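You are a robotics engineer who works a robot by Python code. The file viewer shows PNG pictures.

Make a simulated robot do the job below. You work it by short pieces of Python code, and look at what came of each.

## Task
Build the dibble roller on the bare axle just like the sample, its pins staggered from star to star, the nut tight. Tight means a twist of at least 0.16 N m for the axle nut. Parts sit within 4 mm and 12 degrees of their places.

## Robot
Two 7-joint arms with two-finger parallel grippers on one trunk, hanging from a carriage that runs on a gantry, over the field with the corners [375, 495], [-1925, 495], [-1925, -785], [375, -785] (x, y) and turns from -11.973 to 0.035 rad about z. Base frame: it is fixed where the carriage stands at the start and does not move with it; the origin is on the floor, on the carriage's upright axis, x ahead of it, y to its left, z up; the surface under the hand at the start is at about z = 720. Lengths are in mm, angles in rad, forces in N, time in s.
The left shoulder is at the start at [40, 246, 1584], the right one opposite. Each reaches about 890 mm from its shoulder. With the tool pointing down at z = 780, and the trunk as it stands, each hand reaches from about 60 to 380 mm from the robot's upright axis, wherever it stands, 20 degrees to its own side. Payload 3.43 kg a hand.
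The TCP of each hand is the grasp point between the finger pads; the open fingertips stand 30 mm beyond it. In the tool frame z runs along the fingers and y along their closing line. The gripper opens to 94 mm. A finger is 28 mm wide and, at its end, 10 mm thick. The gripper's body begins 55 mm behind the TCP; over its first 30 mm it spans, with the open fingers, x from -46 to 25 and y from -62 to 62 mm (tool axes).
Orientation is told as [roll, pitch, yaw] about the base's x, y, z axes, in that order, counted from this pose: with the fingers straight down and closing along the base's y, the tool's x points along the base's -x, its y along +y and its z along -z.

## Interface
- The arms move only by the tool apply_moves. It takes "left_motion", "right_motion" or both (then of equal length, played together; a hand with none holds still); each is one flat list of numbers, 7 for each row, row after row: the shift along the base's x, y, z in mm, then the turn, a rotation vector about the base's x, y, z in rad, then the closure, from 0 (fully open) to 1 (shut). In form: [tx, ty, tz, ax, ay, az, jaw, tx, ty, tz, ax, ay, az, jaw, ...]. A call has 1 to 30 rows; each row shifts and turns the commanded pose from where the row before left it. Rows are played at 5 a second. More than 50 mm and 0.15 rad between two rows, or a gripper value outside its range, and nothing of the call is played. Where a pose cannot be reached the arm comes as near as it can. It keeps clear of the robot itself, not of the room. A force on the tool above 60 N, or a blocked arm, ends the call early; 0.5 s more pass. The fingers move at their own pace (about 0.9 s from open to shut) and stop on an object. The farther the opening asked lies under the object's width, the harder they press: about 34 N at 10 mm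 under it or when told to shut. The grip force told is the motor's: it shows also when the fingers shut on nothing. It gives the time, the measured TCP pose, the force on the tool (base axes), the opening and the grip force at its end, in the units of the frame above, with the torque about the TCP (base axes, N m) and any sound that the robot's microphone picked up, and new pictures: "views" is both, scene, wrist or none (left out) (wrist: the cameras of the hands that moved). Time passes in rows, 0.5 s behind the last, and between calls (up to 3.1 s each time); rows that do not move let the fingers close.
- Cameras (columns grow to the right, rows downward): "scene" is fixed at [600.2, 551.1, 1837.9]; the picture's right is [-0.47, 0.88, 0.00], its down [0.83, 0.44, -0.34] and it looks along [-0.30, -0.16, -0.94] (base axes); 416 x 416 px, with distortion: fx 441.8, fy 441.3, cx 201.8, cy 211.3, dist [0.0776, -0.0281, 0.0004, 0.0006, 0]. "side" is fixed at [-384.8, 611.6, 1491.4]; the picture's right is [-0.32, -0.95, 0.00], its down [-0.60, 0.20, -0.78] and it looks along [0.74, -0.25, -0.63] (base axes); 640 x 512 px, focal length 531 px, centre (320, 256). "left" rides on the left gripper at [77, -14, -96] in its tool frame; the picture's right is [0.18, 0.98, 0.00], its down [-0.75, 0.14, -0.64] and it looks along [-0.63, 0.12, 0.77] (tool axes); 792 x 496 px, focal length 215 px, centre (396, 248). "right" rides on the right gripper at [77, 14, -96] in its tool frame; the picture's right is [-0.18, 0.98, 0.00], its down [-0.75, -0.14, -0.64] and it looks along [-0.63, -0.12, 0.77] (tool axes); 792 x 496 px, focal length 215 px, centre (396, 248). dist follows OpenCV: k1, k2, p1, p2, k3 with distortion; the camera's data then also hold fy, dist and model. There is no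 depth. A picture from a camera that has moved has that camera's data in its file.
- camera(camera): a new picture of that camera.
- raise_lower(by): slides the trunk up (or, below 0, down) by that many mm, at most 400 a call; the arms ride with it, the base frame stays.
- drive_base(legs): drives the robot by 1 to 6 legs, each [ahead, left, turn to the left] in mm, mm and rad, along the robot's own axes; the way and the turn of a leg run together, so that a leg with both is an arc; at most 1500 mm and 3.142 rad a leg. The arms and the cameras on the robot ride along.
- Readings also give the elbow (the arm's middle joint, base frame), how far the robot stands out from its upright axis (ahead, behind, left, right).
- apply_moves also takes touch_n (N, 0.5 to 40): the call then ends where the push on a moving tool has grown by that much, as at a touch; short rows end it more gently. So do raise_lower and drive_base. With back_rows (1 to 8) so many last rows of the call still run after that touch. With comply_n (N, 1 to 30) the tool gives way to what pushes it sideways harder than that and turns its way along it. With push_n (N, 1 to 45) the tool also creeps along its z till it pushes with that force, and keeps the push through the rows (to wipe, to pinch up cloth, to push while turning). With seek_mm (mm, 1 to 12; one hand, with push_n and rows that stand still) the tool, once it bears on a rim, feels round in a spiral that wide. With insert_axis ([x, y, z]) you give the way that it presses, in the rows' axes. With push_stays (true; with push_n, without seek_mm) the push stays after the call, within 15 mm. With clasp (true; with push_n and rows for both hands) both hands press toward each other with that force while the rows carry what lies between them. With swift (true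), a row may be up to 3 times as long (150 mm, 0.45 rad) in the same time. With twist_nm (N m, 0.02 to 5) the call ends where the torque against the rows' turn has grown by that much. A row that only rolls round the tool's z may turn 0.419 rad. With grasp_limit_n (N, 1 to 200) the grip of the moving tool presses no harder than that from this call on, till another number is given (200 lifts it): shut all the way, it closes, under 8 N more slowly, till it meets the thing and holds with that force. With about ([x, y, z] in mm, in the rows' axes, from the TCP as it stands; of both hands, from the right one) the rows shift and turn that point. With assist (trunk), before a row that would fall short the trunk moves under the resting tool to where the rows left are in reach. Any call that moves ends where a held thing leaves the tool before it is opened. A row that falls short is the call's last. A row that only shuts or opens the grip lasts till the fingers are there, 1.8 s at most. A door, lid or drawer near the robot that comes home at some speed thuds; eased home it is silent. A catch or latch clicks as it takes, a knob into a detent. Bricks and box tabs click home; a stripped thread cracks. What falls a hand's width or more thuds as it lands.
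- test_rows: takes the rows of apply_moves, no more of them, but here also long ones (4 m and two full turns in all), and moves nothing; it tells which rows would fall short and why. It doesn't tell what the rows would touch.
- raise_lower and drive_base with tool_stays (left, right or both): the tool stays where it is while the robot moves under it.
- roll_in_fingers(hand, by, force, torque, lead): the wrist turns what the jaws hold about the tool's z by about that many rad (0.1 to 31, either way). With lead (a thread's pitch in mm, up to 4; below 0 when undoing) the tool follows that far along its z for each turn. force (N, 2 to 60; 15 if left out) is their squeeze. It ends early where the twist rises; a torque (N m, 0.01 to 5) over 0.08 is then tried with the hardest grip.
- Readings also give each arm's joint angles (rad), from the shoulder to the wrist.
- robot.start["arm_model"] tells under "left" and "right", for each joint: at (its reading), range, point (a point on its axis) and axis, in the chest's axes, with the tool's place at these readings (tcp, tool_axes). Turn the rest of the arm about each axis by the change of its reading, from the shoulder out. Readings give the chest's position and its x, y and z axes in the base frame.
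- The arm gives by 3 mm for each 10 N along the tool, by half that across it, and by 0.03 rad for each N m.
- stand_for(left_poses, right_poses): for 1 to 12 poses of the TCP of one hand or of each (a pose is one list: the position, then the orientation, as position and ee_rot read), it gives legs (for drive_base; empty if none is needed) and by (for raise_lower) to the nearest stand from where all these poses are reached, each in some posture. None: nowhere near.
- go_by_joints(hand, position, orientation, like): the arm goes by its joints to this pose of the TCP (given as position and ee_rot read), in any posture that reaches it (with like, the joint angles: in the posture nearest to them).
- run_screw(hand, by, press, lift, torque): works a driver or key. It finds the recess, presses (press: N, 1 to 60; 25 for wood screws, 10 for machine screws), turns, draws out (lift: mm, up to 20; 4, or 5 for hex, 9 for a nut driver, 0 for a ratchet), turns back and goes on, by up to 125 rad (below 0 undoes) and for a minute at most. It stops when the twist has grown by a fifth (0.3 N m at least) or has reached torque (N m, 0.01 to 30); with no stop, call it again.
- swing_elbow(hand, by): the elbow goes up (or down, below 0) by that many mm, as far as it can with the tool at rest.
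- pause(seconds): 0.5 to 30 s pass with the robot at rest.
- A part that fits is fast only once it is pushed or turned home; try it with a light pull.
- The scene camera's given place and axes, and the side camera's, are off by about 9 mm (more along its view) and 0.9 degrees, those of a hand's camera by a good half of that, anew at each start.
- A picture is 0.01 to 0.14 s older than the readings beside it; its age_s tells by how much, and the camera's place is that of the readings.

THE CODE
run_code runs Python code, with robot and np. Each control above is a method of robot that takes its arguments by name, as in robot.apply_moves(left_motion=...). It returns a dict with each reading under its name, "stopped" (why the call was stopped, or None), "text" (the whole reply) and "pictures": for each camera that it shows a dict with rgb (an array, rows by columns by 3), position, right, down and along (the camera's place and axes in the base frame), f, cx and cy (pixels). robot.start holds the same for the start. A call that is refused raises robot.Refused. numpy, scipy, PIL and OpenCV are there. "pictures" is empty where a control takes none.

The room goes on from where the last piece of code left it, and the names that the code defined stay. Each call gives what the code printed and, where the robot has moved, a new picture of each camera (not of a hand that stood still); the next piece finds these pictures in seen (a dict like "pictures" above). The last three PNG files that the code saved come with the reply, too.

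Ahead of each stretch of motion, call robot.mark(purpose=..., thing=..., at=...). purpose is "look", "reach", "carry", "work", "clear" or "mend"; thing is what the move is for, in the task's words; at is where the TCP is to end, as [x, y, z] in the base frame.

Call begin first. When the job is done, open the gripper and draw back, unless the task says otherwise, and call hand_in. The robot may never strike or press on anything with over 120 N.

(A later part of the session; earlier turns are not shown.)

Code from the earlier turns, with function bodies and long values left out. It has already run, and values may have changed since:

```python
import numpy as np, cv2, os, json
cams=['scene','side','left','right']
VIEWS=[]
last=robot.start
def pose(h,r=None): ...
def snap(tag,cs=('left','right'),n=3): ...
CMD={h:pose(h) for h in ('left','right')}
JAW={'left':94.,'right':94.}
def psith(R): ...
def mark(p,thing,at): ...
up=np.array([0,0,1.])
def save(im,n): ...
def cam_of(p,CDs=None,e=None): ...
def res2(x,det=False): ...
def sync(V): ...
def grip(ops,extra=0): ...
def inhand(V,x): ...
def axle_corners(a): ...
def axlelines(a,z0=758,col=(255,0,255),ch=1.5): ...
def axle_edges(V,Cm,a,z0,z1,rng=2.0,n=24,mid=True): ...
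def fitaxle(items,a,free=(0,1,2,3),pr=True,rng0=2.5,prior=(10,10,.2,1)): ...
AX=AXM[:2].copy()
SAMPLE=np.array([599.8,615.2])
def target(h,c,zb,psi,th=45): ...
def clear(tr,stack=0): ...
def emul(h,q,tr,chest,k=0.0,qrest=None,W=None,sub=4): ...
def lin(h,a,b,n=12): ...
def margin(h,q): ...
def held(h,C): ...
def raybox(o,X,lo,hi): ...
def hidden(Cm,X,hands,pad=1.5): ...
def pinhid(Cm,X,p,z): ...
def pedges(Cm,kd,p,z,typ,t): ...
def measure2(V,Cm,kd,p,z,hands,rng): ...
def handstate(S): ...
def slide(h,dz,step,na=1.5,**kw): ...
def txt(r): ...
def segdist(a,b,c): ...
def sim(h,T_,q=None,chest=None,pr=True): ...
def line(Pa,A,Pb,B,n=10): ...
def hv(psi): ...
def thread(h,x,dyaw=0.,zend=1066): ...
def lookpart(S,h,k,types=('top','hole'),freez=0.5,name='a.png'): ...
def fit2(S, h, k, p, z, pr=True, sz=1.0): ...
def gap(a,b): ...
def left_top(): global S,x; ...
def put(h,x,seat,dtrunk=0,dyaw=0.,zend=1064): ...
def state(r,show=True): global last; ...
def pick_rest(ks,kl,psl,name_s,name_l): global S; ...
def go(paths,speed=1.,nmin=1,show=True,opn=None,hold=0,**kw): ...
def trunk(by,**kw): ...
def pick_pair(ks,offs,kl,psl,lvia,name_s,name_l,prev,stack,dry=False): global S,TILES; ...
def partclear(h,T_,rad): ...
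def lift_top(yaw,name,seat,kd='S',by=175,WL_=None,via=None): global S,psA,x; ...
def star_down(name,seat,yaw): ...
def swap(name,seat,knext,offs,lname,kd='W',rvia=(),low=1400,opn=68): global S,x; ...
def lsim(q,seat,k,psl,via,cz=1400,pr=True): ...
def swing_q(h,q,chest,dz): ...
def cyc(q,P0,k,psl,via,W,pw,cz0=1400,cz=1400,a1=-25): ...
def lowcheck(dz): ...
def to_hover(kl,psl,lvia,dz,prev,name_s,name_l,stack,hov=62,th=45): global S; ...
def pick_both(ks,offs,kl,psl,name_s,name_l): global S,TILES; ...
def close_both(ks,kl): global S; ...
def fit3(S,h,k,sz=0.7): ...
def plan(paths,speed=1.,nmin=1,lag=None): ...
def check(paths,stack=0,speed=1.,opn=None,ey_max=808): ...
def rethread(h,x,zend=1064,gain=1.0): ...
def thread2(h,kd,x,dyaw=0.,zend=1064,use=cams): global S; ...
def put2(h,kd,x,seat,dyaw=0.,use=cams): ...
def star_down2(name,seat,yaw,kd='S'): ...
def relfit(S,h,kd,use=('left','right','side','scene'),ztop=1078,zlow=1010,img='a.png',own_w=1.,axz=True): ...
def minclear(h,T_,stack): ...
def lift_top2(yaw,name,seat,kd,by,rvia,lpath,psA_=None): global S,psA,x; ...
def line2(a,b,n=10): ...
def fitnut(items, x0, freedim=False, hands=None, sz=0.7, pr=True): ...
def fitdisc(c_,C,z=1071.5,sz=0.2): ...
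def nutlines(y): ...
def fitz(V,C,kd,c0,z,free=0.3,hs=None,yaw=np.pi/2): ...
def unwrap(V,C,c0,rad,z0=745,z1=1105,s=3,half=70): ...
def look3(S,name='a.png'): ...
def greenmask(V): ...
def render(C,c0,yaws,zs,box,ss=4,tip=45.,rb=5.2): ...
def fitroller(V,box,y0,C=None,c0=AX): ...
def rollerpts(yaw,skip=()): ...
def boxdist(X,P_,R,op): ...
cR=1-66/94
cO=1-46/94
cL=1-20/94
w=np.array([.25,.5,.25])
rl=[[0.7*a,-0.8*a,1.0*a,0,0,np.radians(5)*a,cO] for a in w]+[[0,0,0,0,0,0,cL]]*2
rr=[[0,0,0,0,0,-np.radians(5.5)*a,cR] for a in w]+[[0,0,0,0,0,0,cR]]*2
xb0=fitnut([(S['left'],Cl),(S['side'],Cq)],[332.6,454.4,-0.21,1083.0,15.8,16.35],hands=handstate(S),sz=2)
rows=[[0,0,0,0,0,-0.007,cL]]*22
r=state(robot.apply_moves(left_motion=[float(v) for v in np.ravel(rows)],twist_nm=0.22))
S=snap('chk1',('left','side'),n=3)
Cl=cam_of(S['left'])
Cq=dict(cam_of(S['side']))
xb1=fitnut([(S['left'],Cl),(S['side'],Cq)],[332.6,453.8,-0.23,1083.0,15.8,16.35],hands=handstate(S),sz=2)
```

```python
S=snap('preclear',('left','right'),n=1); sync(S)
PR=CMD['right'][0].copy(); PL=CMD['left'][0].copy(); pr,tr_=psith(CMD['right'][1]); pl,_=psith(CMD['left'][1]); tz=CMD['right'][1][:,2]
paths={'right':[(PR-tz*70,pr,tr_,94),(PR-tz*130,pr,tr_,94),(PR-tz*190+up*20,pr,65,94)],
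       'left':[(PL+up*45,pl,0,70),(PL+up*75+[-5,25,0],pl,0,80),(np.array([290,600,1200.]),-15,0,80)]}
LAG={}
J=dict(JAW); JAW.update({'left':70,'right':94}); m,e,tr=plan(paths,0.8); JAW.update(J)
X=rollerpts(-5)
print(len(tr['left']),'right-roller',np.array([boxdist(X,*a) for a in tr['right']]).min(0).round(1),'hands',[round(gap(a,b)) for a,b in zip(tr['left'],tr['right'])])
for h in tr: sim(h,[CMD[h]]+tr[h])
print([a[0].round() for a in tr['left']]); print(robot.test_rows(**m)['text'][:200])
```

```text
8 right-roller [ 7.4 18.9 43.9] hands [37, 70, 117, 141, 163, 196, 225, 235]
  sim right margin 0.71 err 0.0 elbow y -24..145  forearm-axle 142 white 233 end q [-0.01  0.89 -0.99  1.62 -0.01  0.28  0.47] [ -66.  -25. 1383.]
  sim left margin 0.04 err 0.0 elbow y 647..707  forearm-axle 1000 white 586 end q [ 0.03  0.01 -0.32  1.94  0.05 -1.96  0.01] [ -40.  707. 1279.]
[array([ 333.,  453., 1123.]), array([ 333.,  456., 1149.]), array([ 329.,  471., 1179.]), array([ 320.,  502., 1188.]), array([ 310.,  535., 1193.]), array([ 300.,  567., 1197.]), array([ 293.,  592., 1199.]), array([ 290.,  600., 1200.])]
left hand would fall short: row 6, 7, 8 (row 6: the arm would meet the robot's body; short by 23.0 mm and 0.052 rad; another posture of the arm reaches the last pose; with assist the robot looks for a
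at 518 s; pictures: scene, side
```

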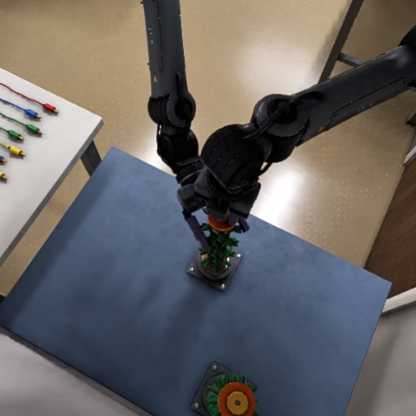

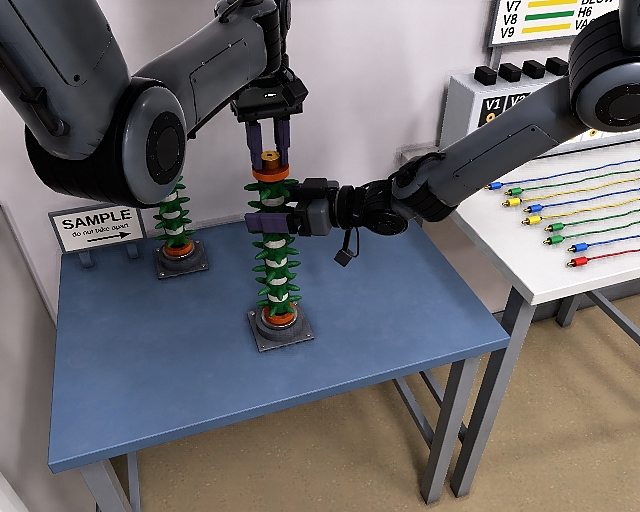

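```python
paths['left']=[(PL+up*42,pl,0,70),(PL+up*62+[-8,25,0],pl-4,8,80),(np.array([265,580,1185.]),-20,30,80)]
J=dict(JAW); JAW.update({'left':70,'right':94}); m,e,tr=plan(paths,0.8); JAW.update(J)
t=np.linspace(0,2*np.pi,30); XN=np.vstack([X]+[np.c_[AX[0]+17*np.cos(t),AX[1]+17*np.sin(t),0*t+z] for z in(1085,1092,1100)])
print(len(tr['left']),'left-roller',[round(min(boxdist(XN,*a)),1) for a in tr['left']],'hands',[round(gap(a,b)) for a,b in zip(tr['left'],tr['right'])])
for h in tr: sim(h,[CMD[h]]+tr[h])
print([a[0].round() for a in tr['left']]); print(robot.test_rows(**m)['text'][:300])
```

```text
9 left-roller [np.float64(13.2), np.float64(25.5), np.float64(39.3), np.float64(43.9), np.float64(50.6), np.float64(61.1), np.float64(76.7), np.float64(91.6), np.float64(96.9)] hands [37, 69, 105, 123, 133, 151, 176, 196, 203]
  sim right margin 0.70 err 0.0 elbow y -24..146  forearm-axle 141 white 231 end q [-0.01  0.89 -0.99  1.62 -0.01  0.28  0.47] [ -66.  -25. 1383.]
  sim left margin 0.25 err 0.0 elbow y 647..772  forearm-axle 1000 white 586 end q [-0.3   0.16 -0.37  2.17 -0.04 -1.3   0.11] [-152.  758. 1288.]
[array([ 333.,  454., 1124.]), array([ 332.,  457., 1151.]), array([ 326.,  474., 1171.]), array([ 315.,  494., 1175.]), array([ 303.,  516., 1179.]), array([ 290.,  537., 1181.]), array([ 278.,  558., 1183.]), array([ 268.,  575., 1185.]), array([ 265.,  580., 1185.])]
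every row is in reach
at 518 s; pictures: scene, side
```

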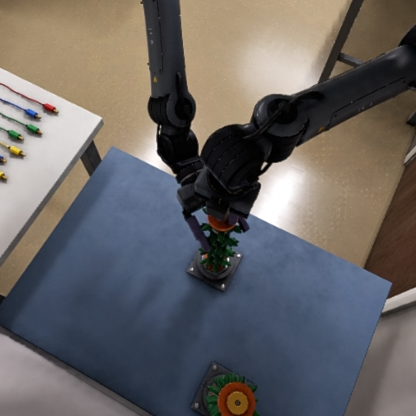

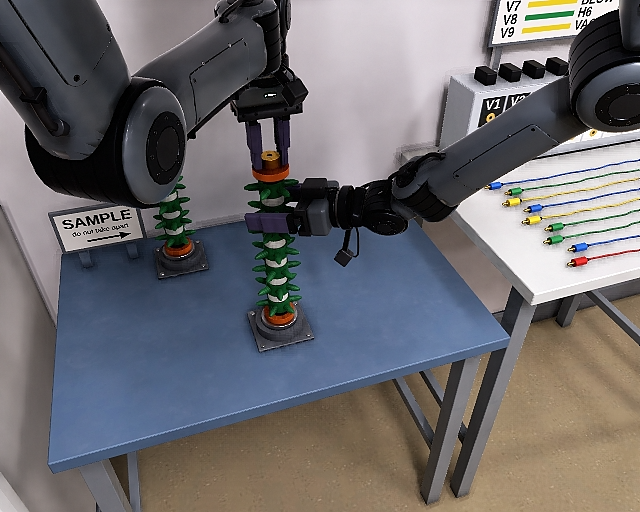

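```python
mark('clear','dibble roller and axle nut',[265,580,1185])
r=go(paths,speed=0.8,opn={'left':70,'right':94})
S=snap('final',cams,n=4); hands=handstate(S)
p=fitroller(S['side'],(240,170,310,325),0)
Cq=dict(cam_of(S['side'])); Cq['cx']-=0.1; Cq['cy']-=0.2
ds=fitz(S['side'],Cq,'O',AX,1069,0.1)
xf=fitnut([(S['side'],Cq),(S['left'],cam_of(S['left']))],[333,454.1,-0.22,1083.0,15.8,16.35],hands=hands,sz=2)
a_=cv2.resize(S['side']['rgb'][135:360,230:325].astype(np.uint8),None,fx=4,fy=4,interpolation=cv2.INTER_CUBIC)
b_=cv2.resize(VIEWS[1]['rgb'][85:310,120:215].astype(np.uint8),None,fx=4,fy=4,interpolation=cv2.INTER_CUBIC)
save(np.hstack([a_,b_]),'a.png')
save(cv2.resize((255*(S['right']['rgb'][0:290,290:500]/255.)**0.7).astype(np.uint8)[::-1,::-1],None,fx=3.5,fy=3.5,interpolation=cv2.INTER_CUBIC),'b.png')
```

```text
t=522  l [266.0, 579.7, 1184.3] F[0.3, 0.4, -0.2] op79.5/0 | r [226.2, 298.0, 1056.5] F[-0.1, -0.1, 0.5] op94.2/0 elL 757.0 trunk 1617.2
side final yaw, top pin z, pitch, tip r, pin r [  -5.9 1046.1   42.7   43.7    5.6] 72.4
side O [ 333.39  453.12    1.5  1068.16] [('top', 50, 0.05, 0.42), ('hole', 13, -0.09, 0.55), ('bot', 20, -0.01, 0.19), ('sil', 10, -0.08, 0.22)]
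nut [ 331.7   453.36   -0.19 1082.98   15.8    16.35] top:48/0.08/0.32 hole:13/0.41/0.51 bot:8/-0.38/0.83 top:18/0.15/0.33 hole:4/-0.16/0.81 bot:6/-0.93/0.35
at 522 s; pictures: scene, right, left, side, a.png, b.png
```

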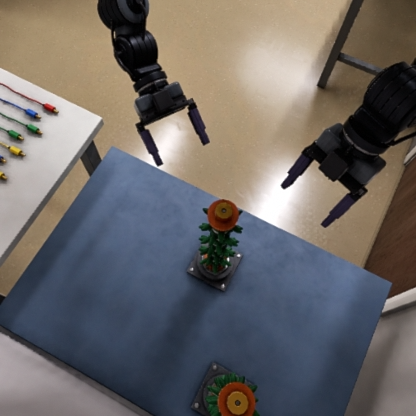

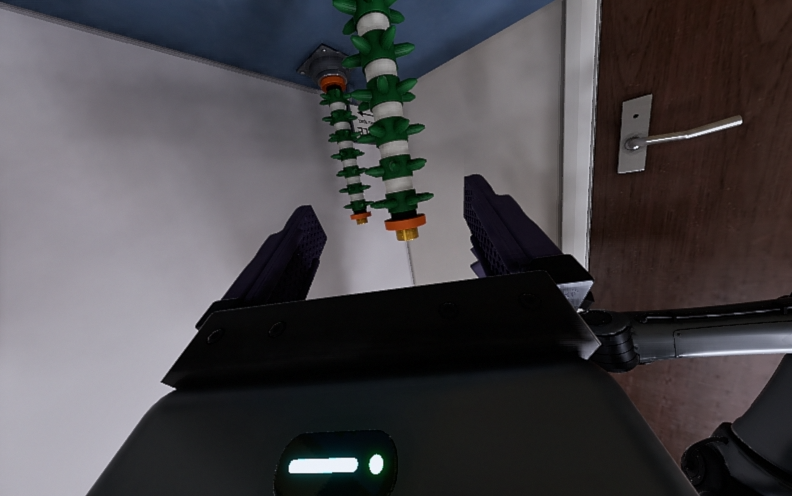

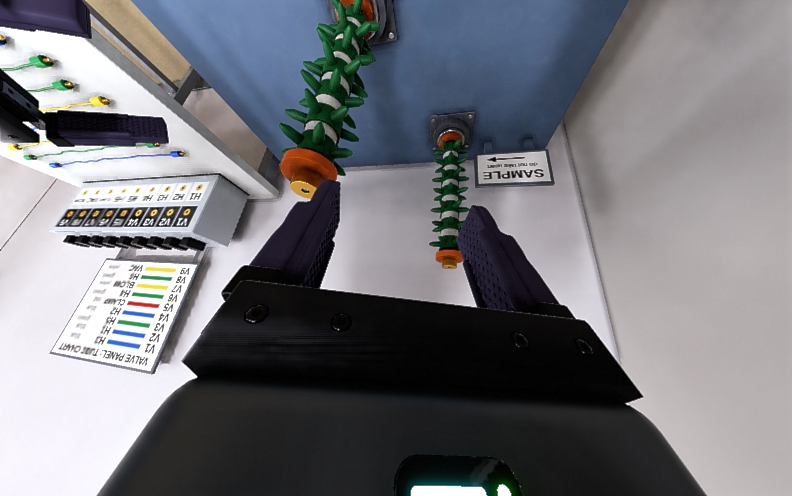

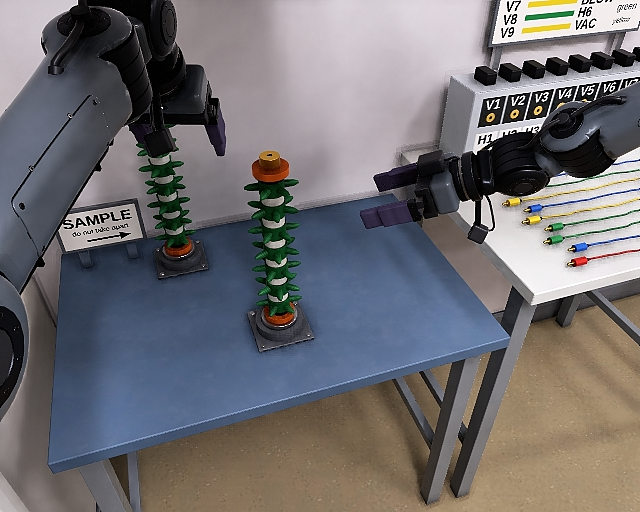

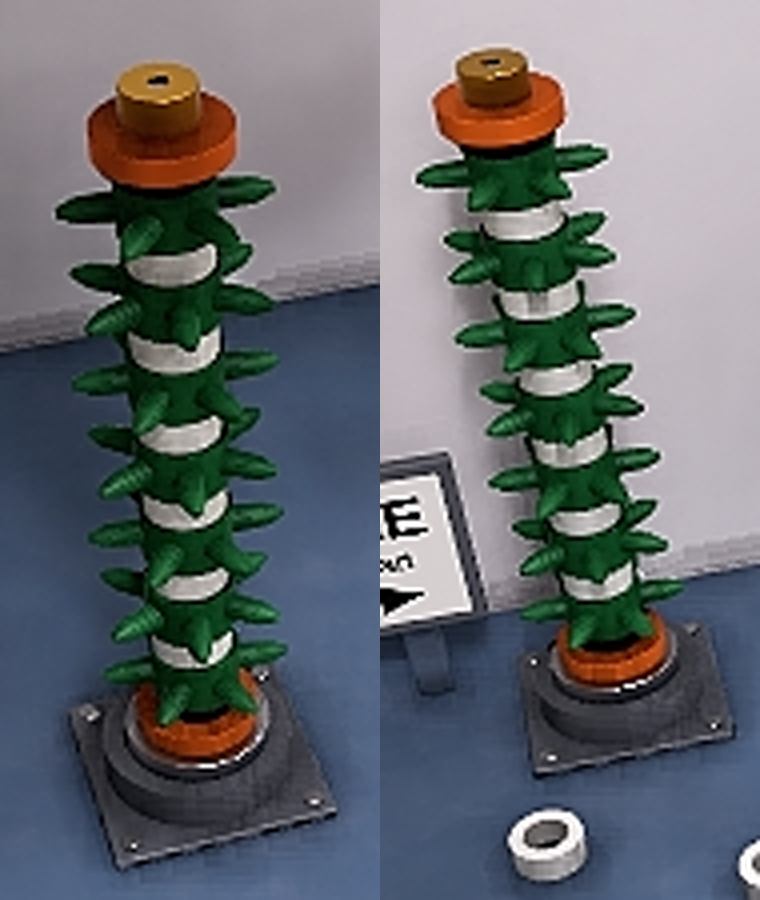

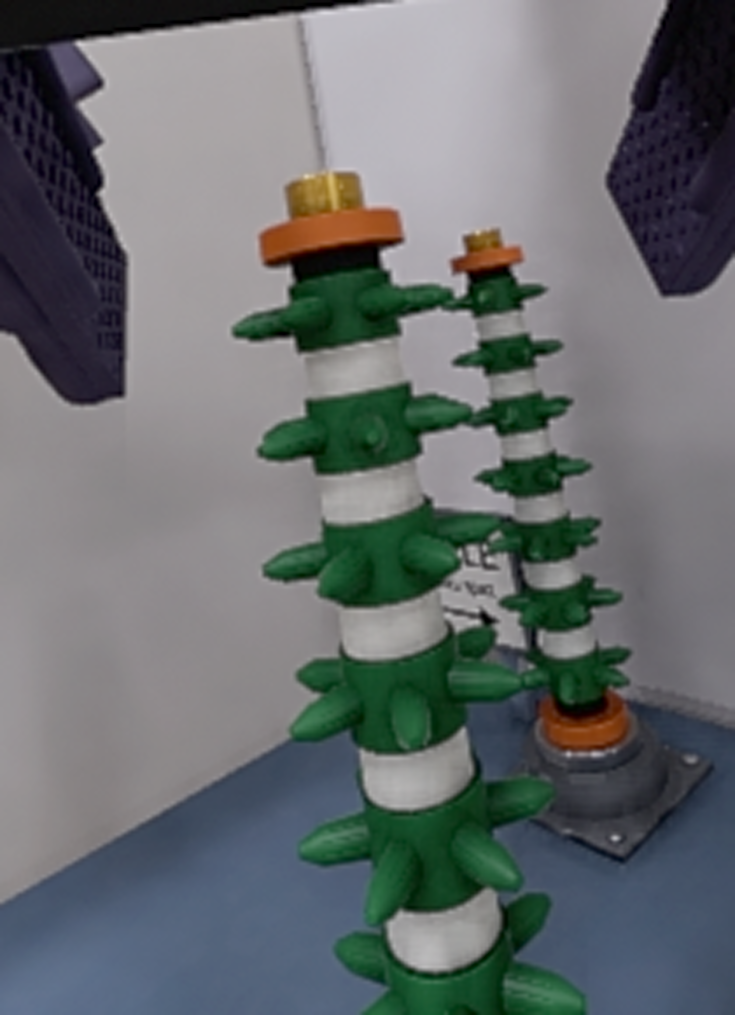

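```python
def perstar(V,box,c0,y0,zt,pitch):
    C=cam_of(V); G=greenmask(V)[box[1]:box[3],box[0]:box[2]]; Y=y0+np.array([30,0]*3+[30],float); Z=zt-pitch*np.arange(6,-1,-1.)
    def cost(Y,Z):
        m,w=render(C,c0,Y,Z,box,tip=43.7,rb=5.7); return ((m-G)**2*w).sum()
    for rep in range(2):
        for i in range(7):
            cs=[(cost(Y+np.eye(7)[i]*d,Z),d) for d in np.arange(-8,8.1,1)]; Y[i]+=min(cs)[1]
            cs=[(cost(Y,Z+np.eye(7)[i]*d),d) for d in np.arange(-2,2.1,.4)]; Z[i]+=min(cs)[1]
    print(V['cam'],'yaw',Y.round(),'z',Z.round(1))
perstar(S['side'],(240,170,310,325),AX,-6,1046,42.6)
perstar(VIEWS[1],(125,118,205,255),SAMPLE,0,1049,43)
Cr=cam_of(S['right']); a_=fitz(S['right'],Cr,'O',AX,1068.5,0.5); b_=fitz(S['right'],Cr,'O',SAMPLE,1071,0.5); print('top disc, mine minus sample',round(a_[3]-b_[3],1))
print(last['left_opening'],last['right_opening'],[l for l in last['text'].split('\n') if 'sound' in l or 'stops' in l])
```

```text
side yaw [24. -8. 24. -6. 24. -4. 25.] z [ 790.   833.   875.6  917.8  960.8 1003.4 1046. ]
side yaw [30.  0. 31.  0. 30.  0. 30.] z [ 794.6  836.8  879.4  922.   964.6 1007.2 1049.4]
right O [ 333.1   456.36    1.57 1069.16] [('top', 20, -0.02, 0.23), ('bot', 19, 0.04, 0.12), ('sil', 10, 0.0, 0.16)]
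right O [ 600.53  614.53    1.57 1069.45] [('top', 11, 0.07, 0.18), ('bot', 12, -0.1, 0.32), ('sil', 6, -0.27, 0.37)]
top disc, mine minus sample -0.3
79.5 94.2 ['stops so far: 1']
at 522 s; pictures: none, as the robot has not moved
```

Request:
hand_in()

```text
Handed in.
```

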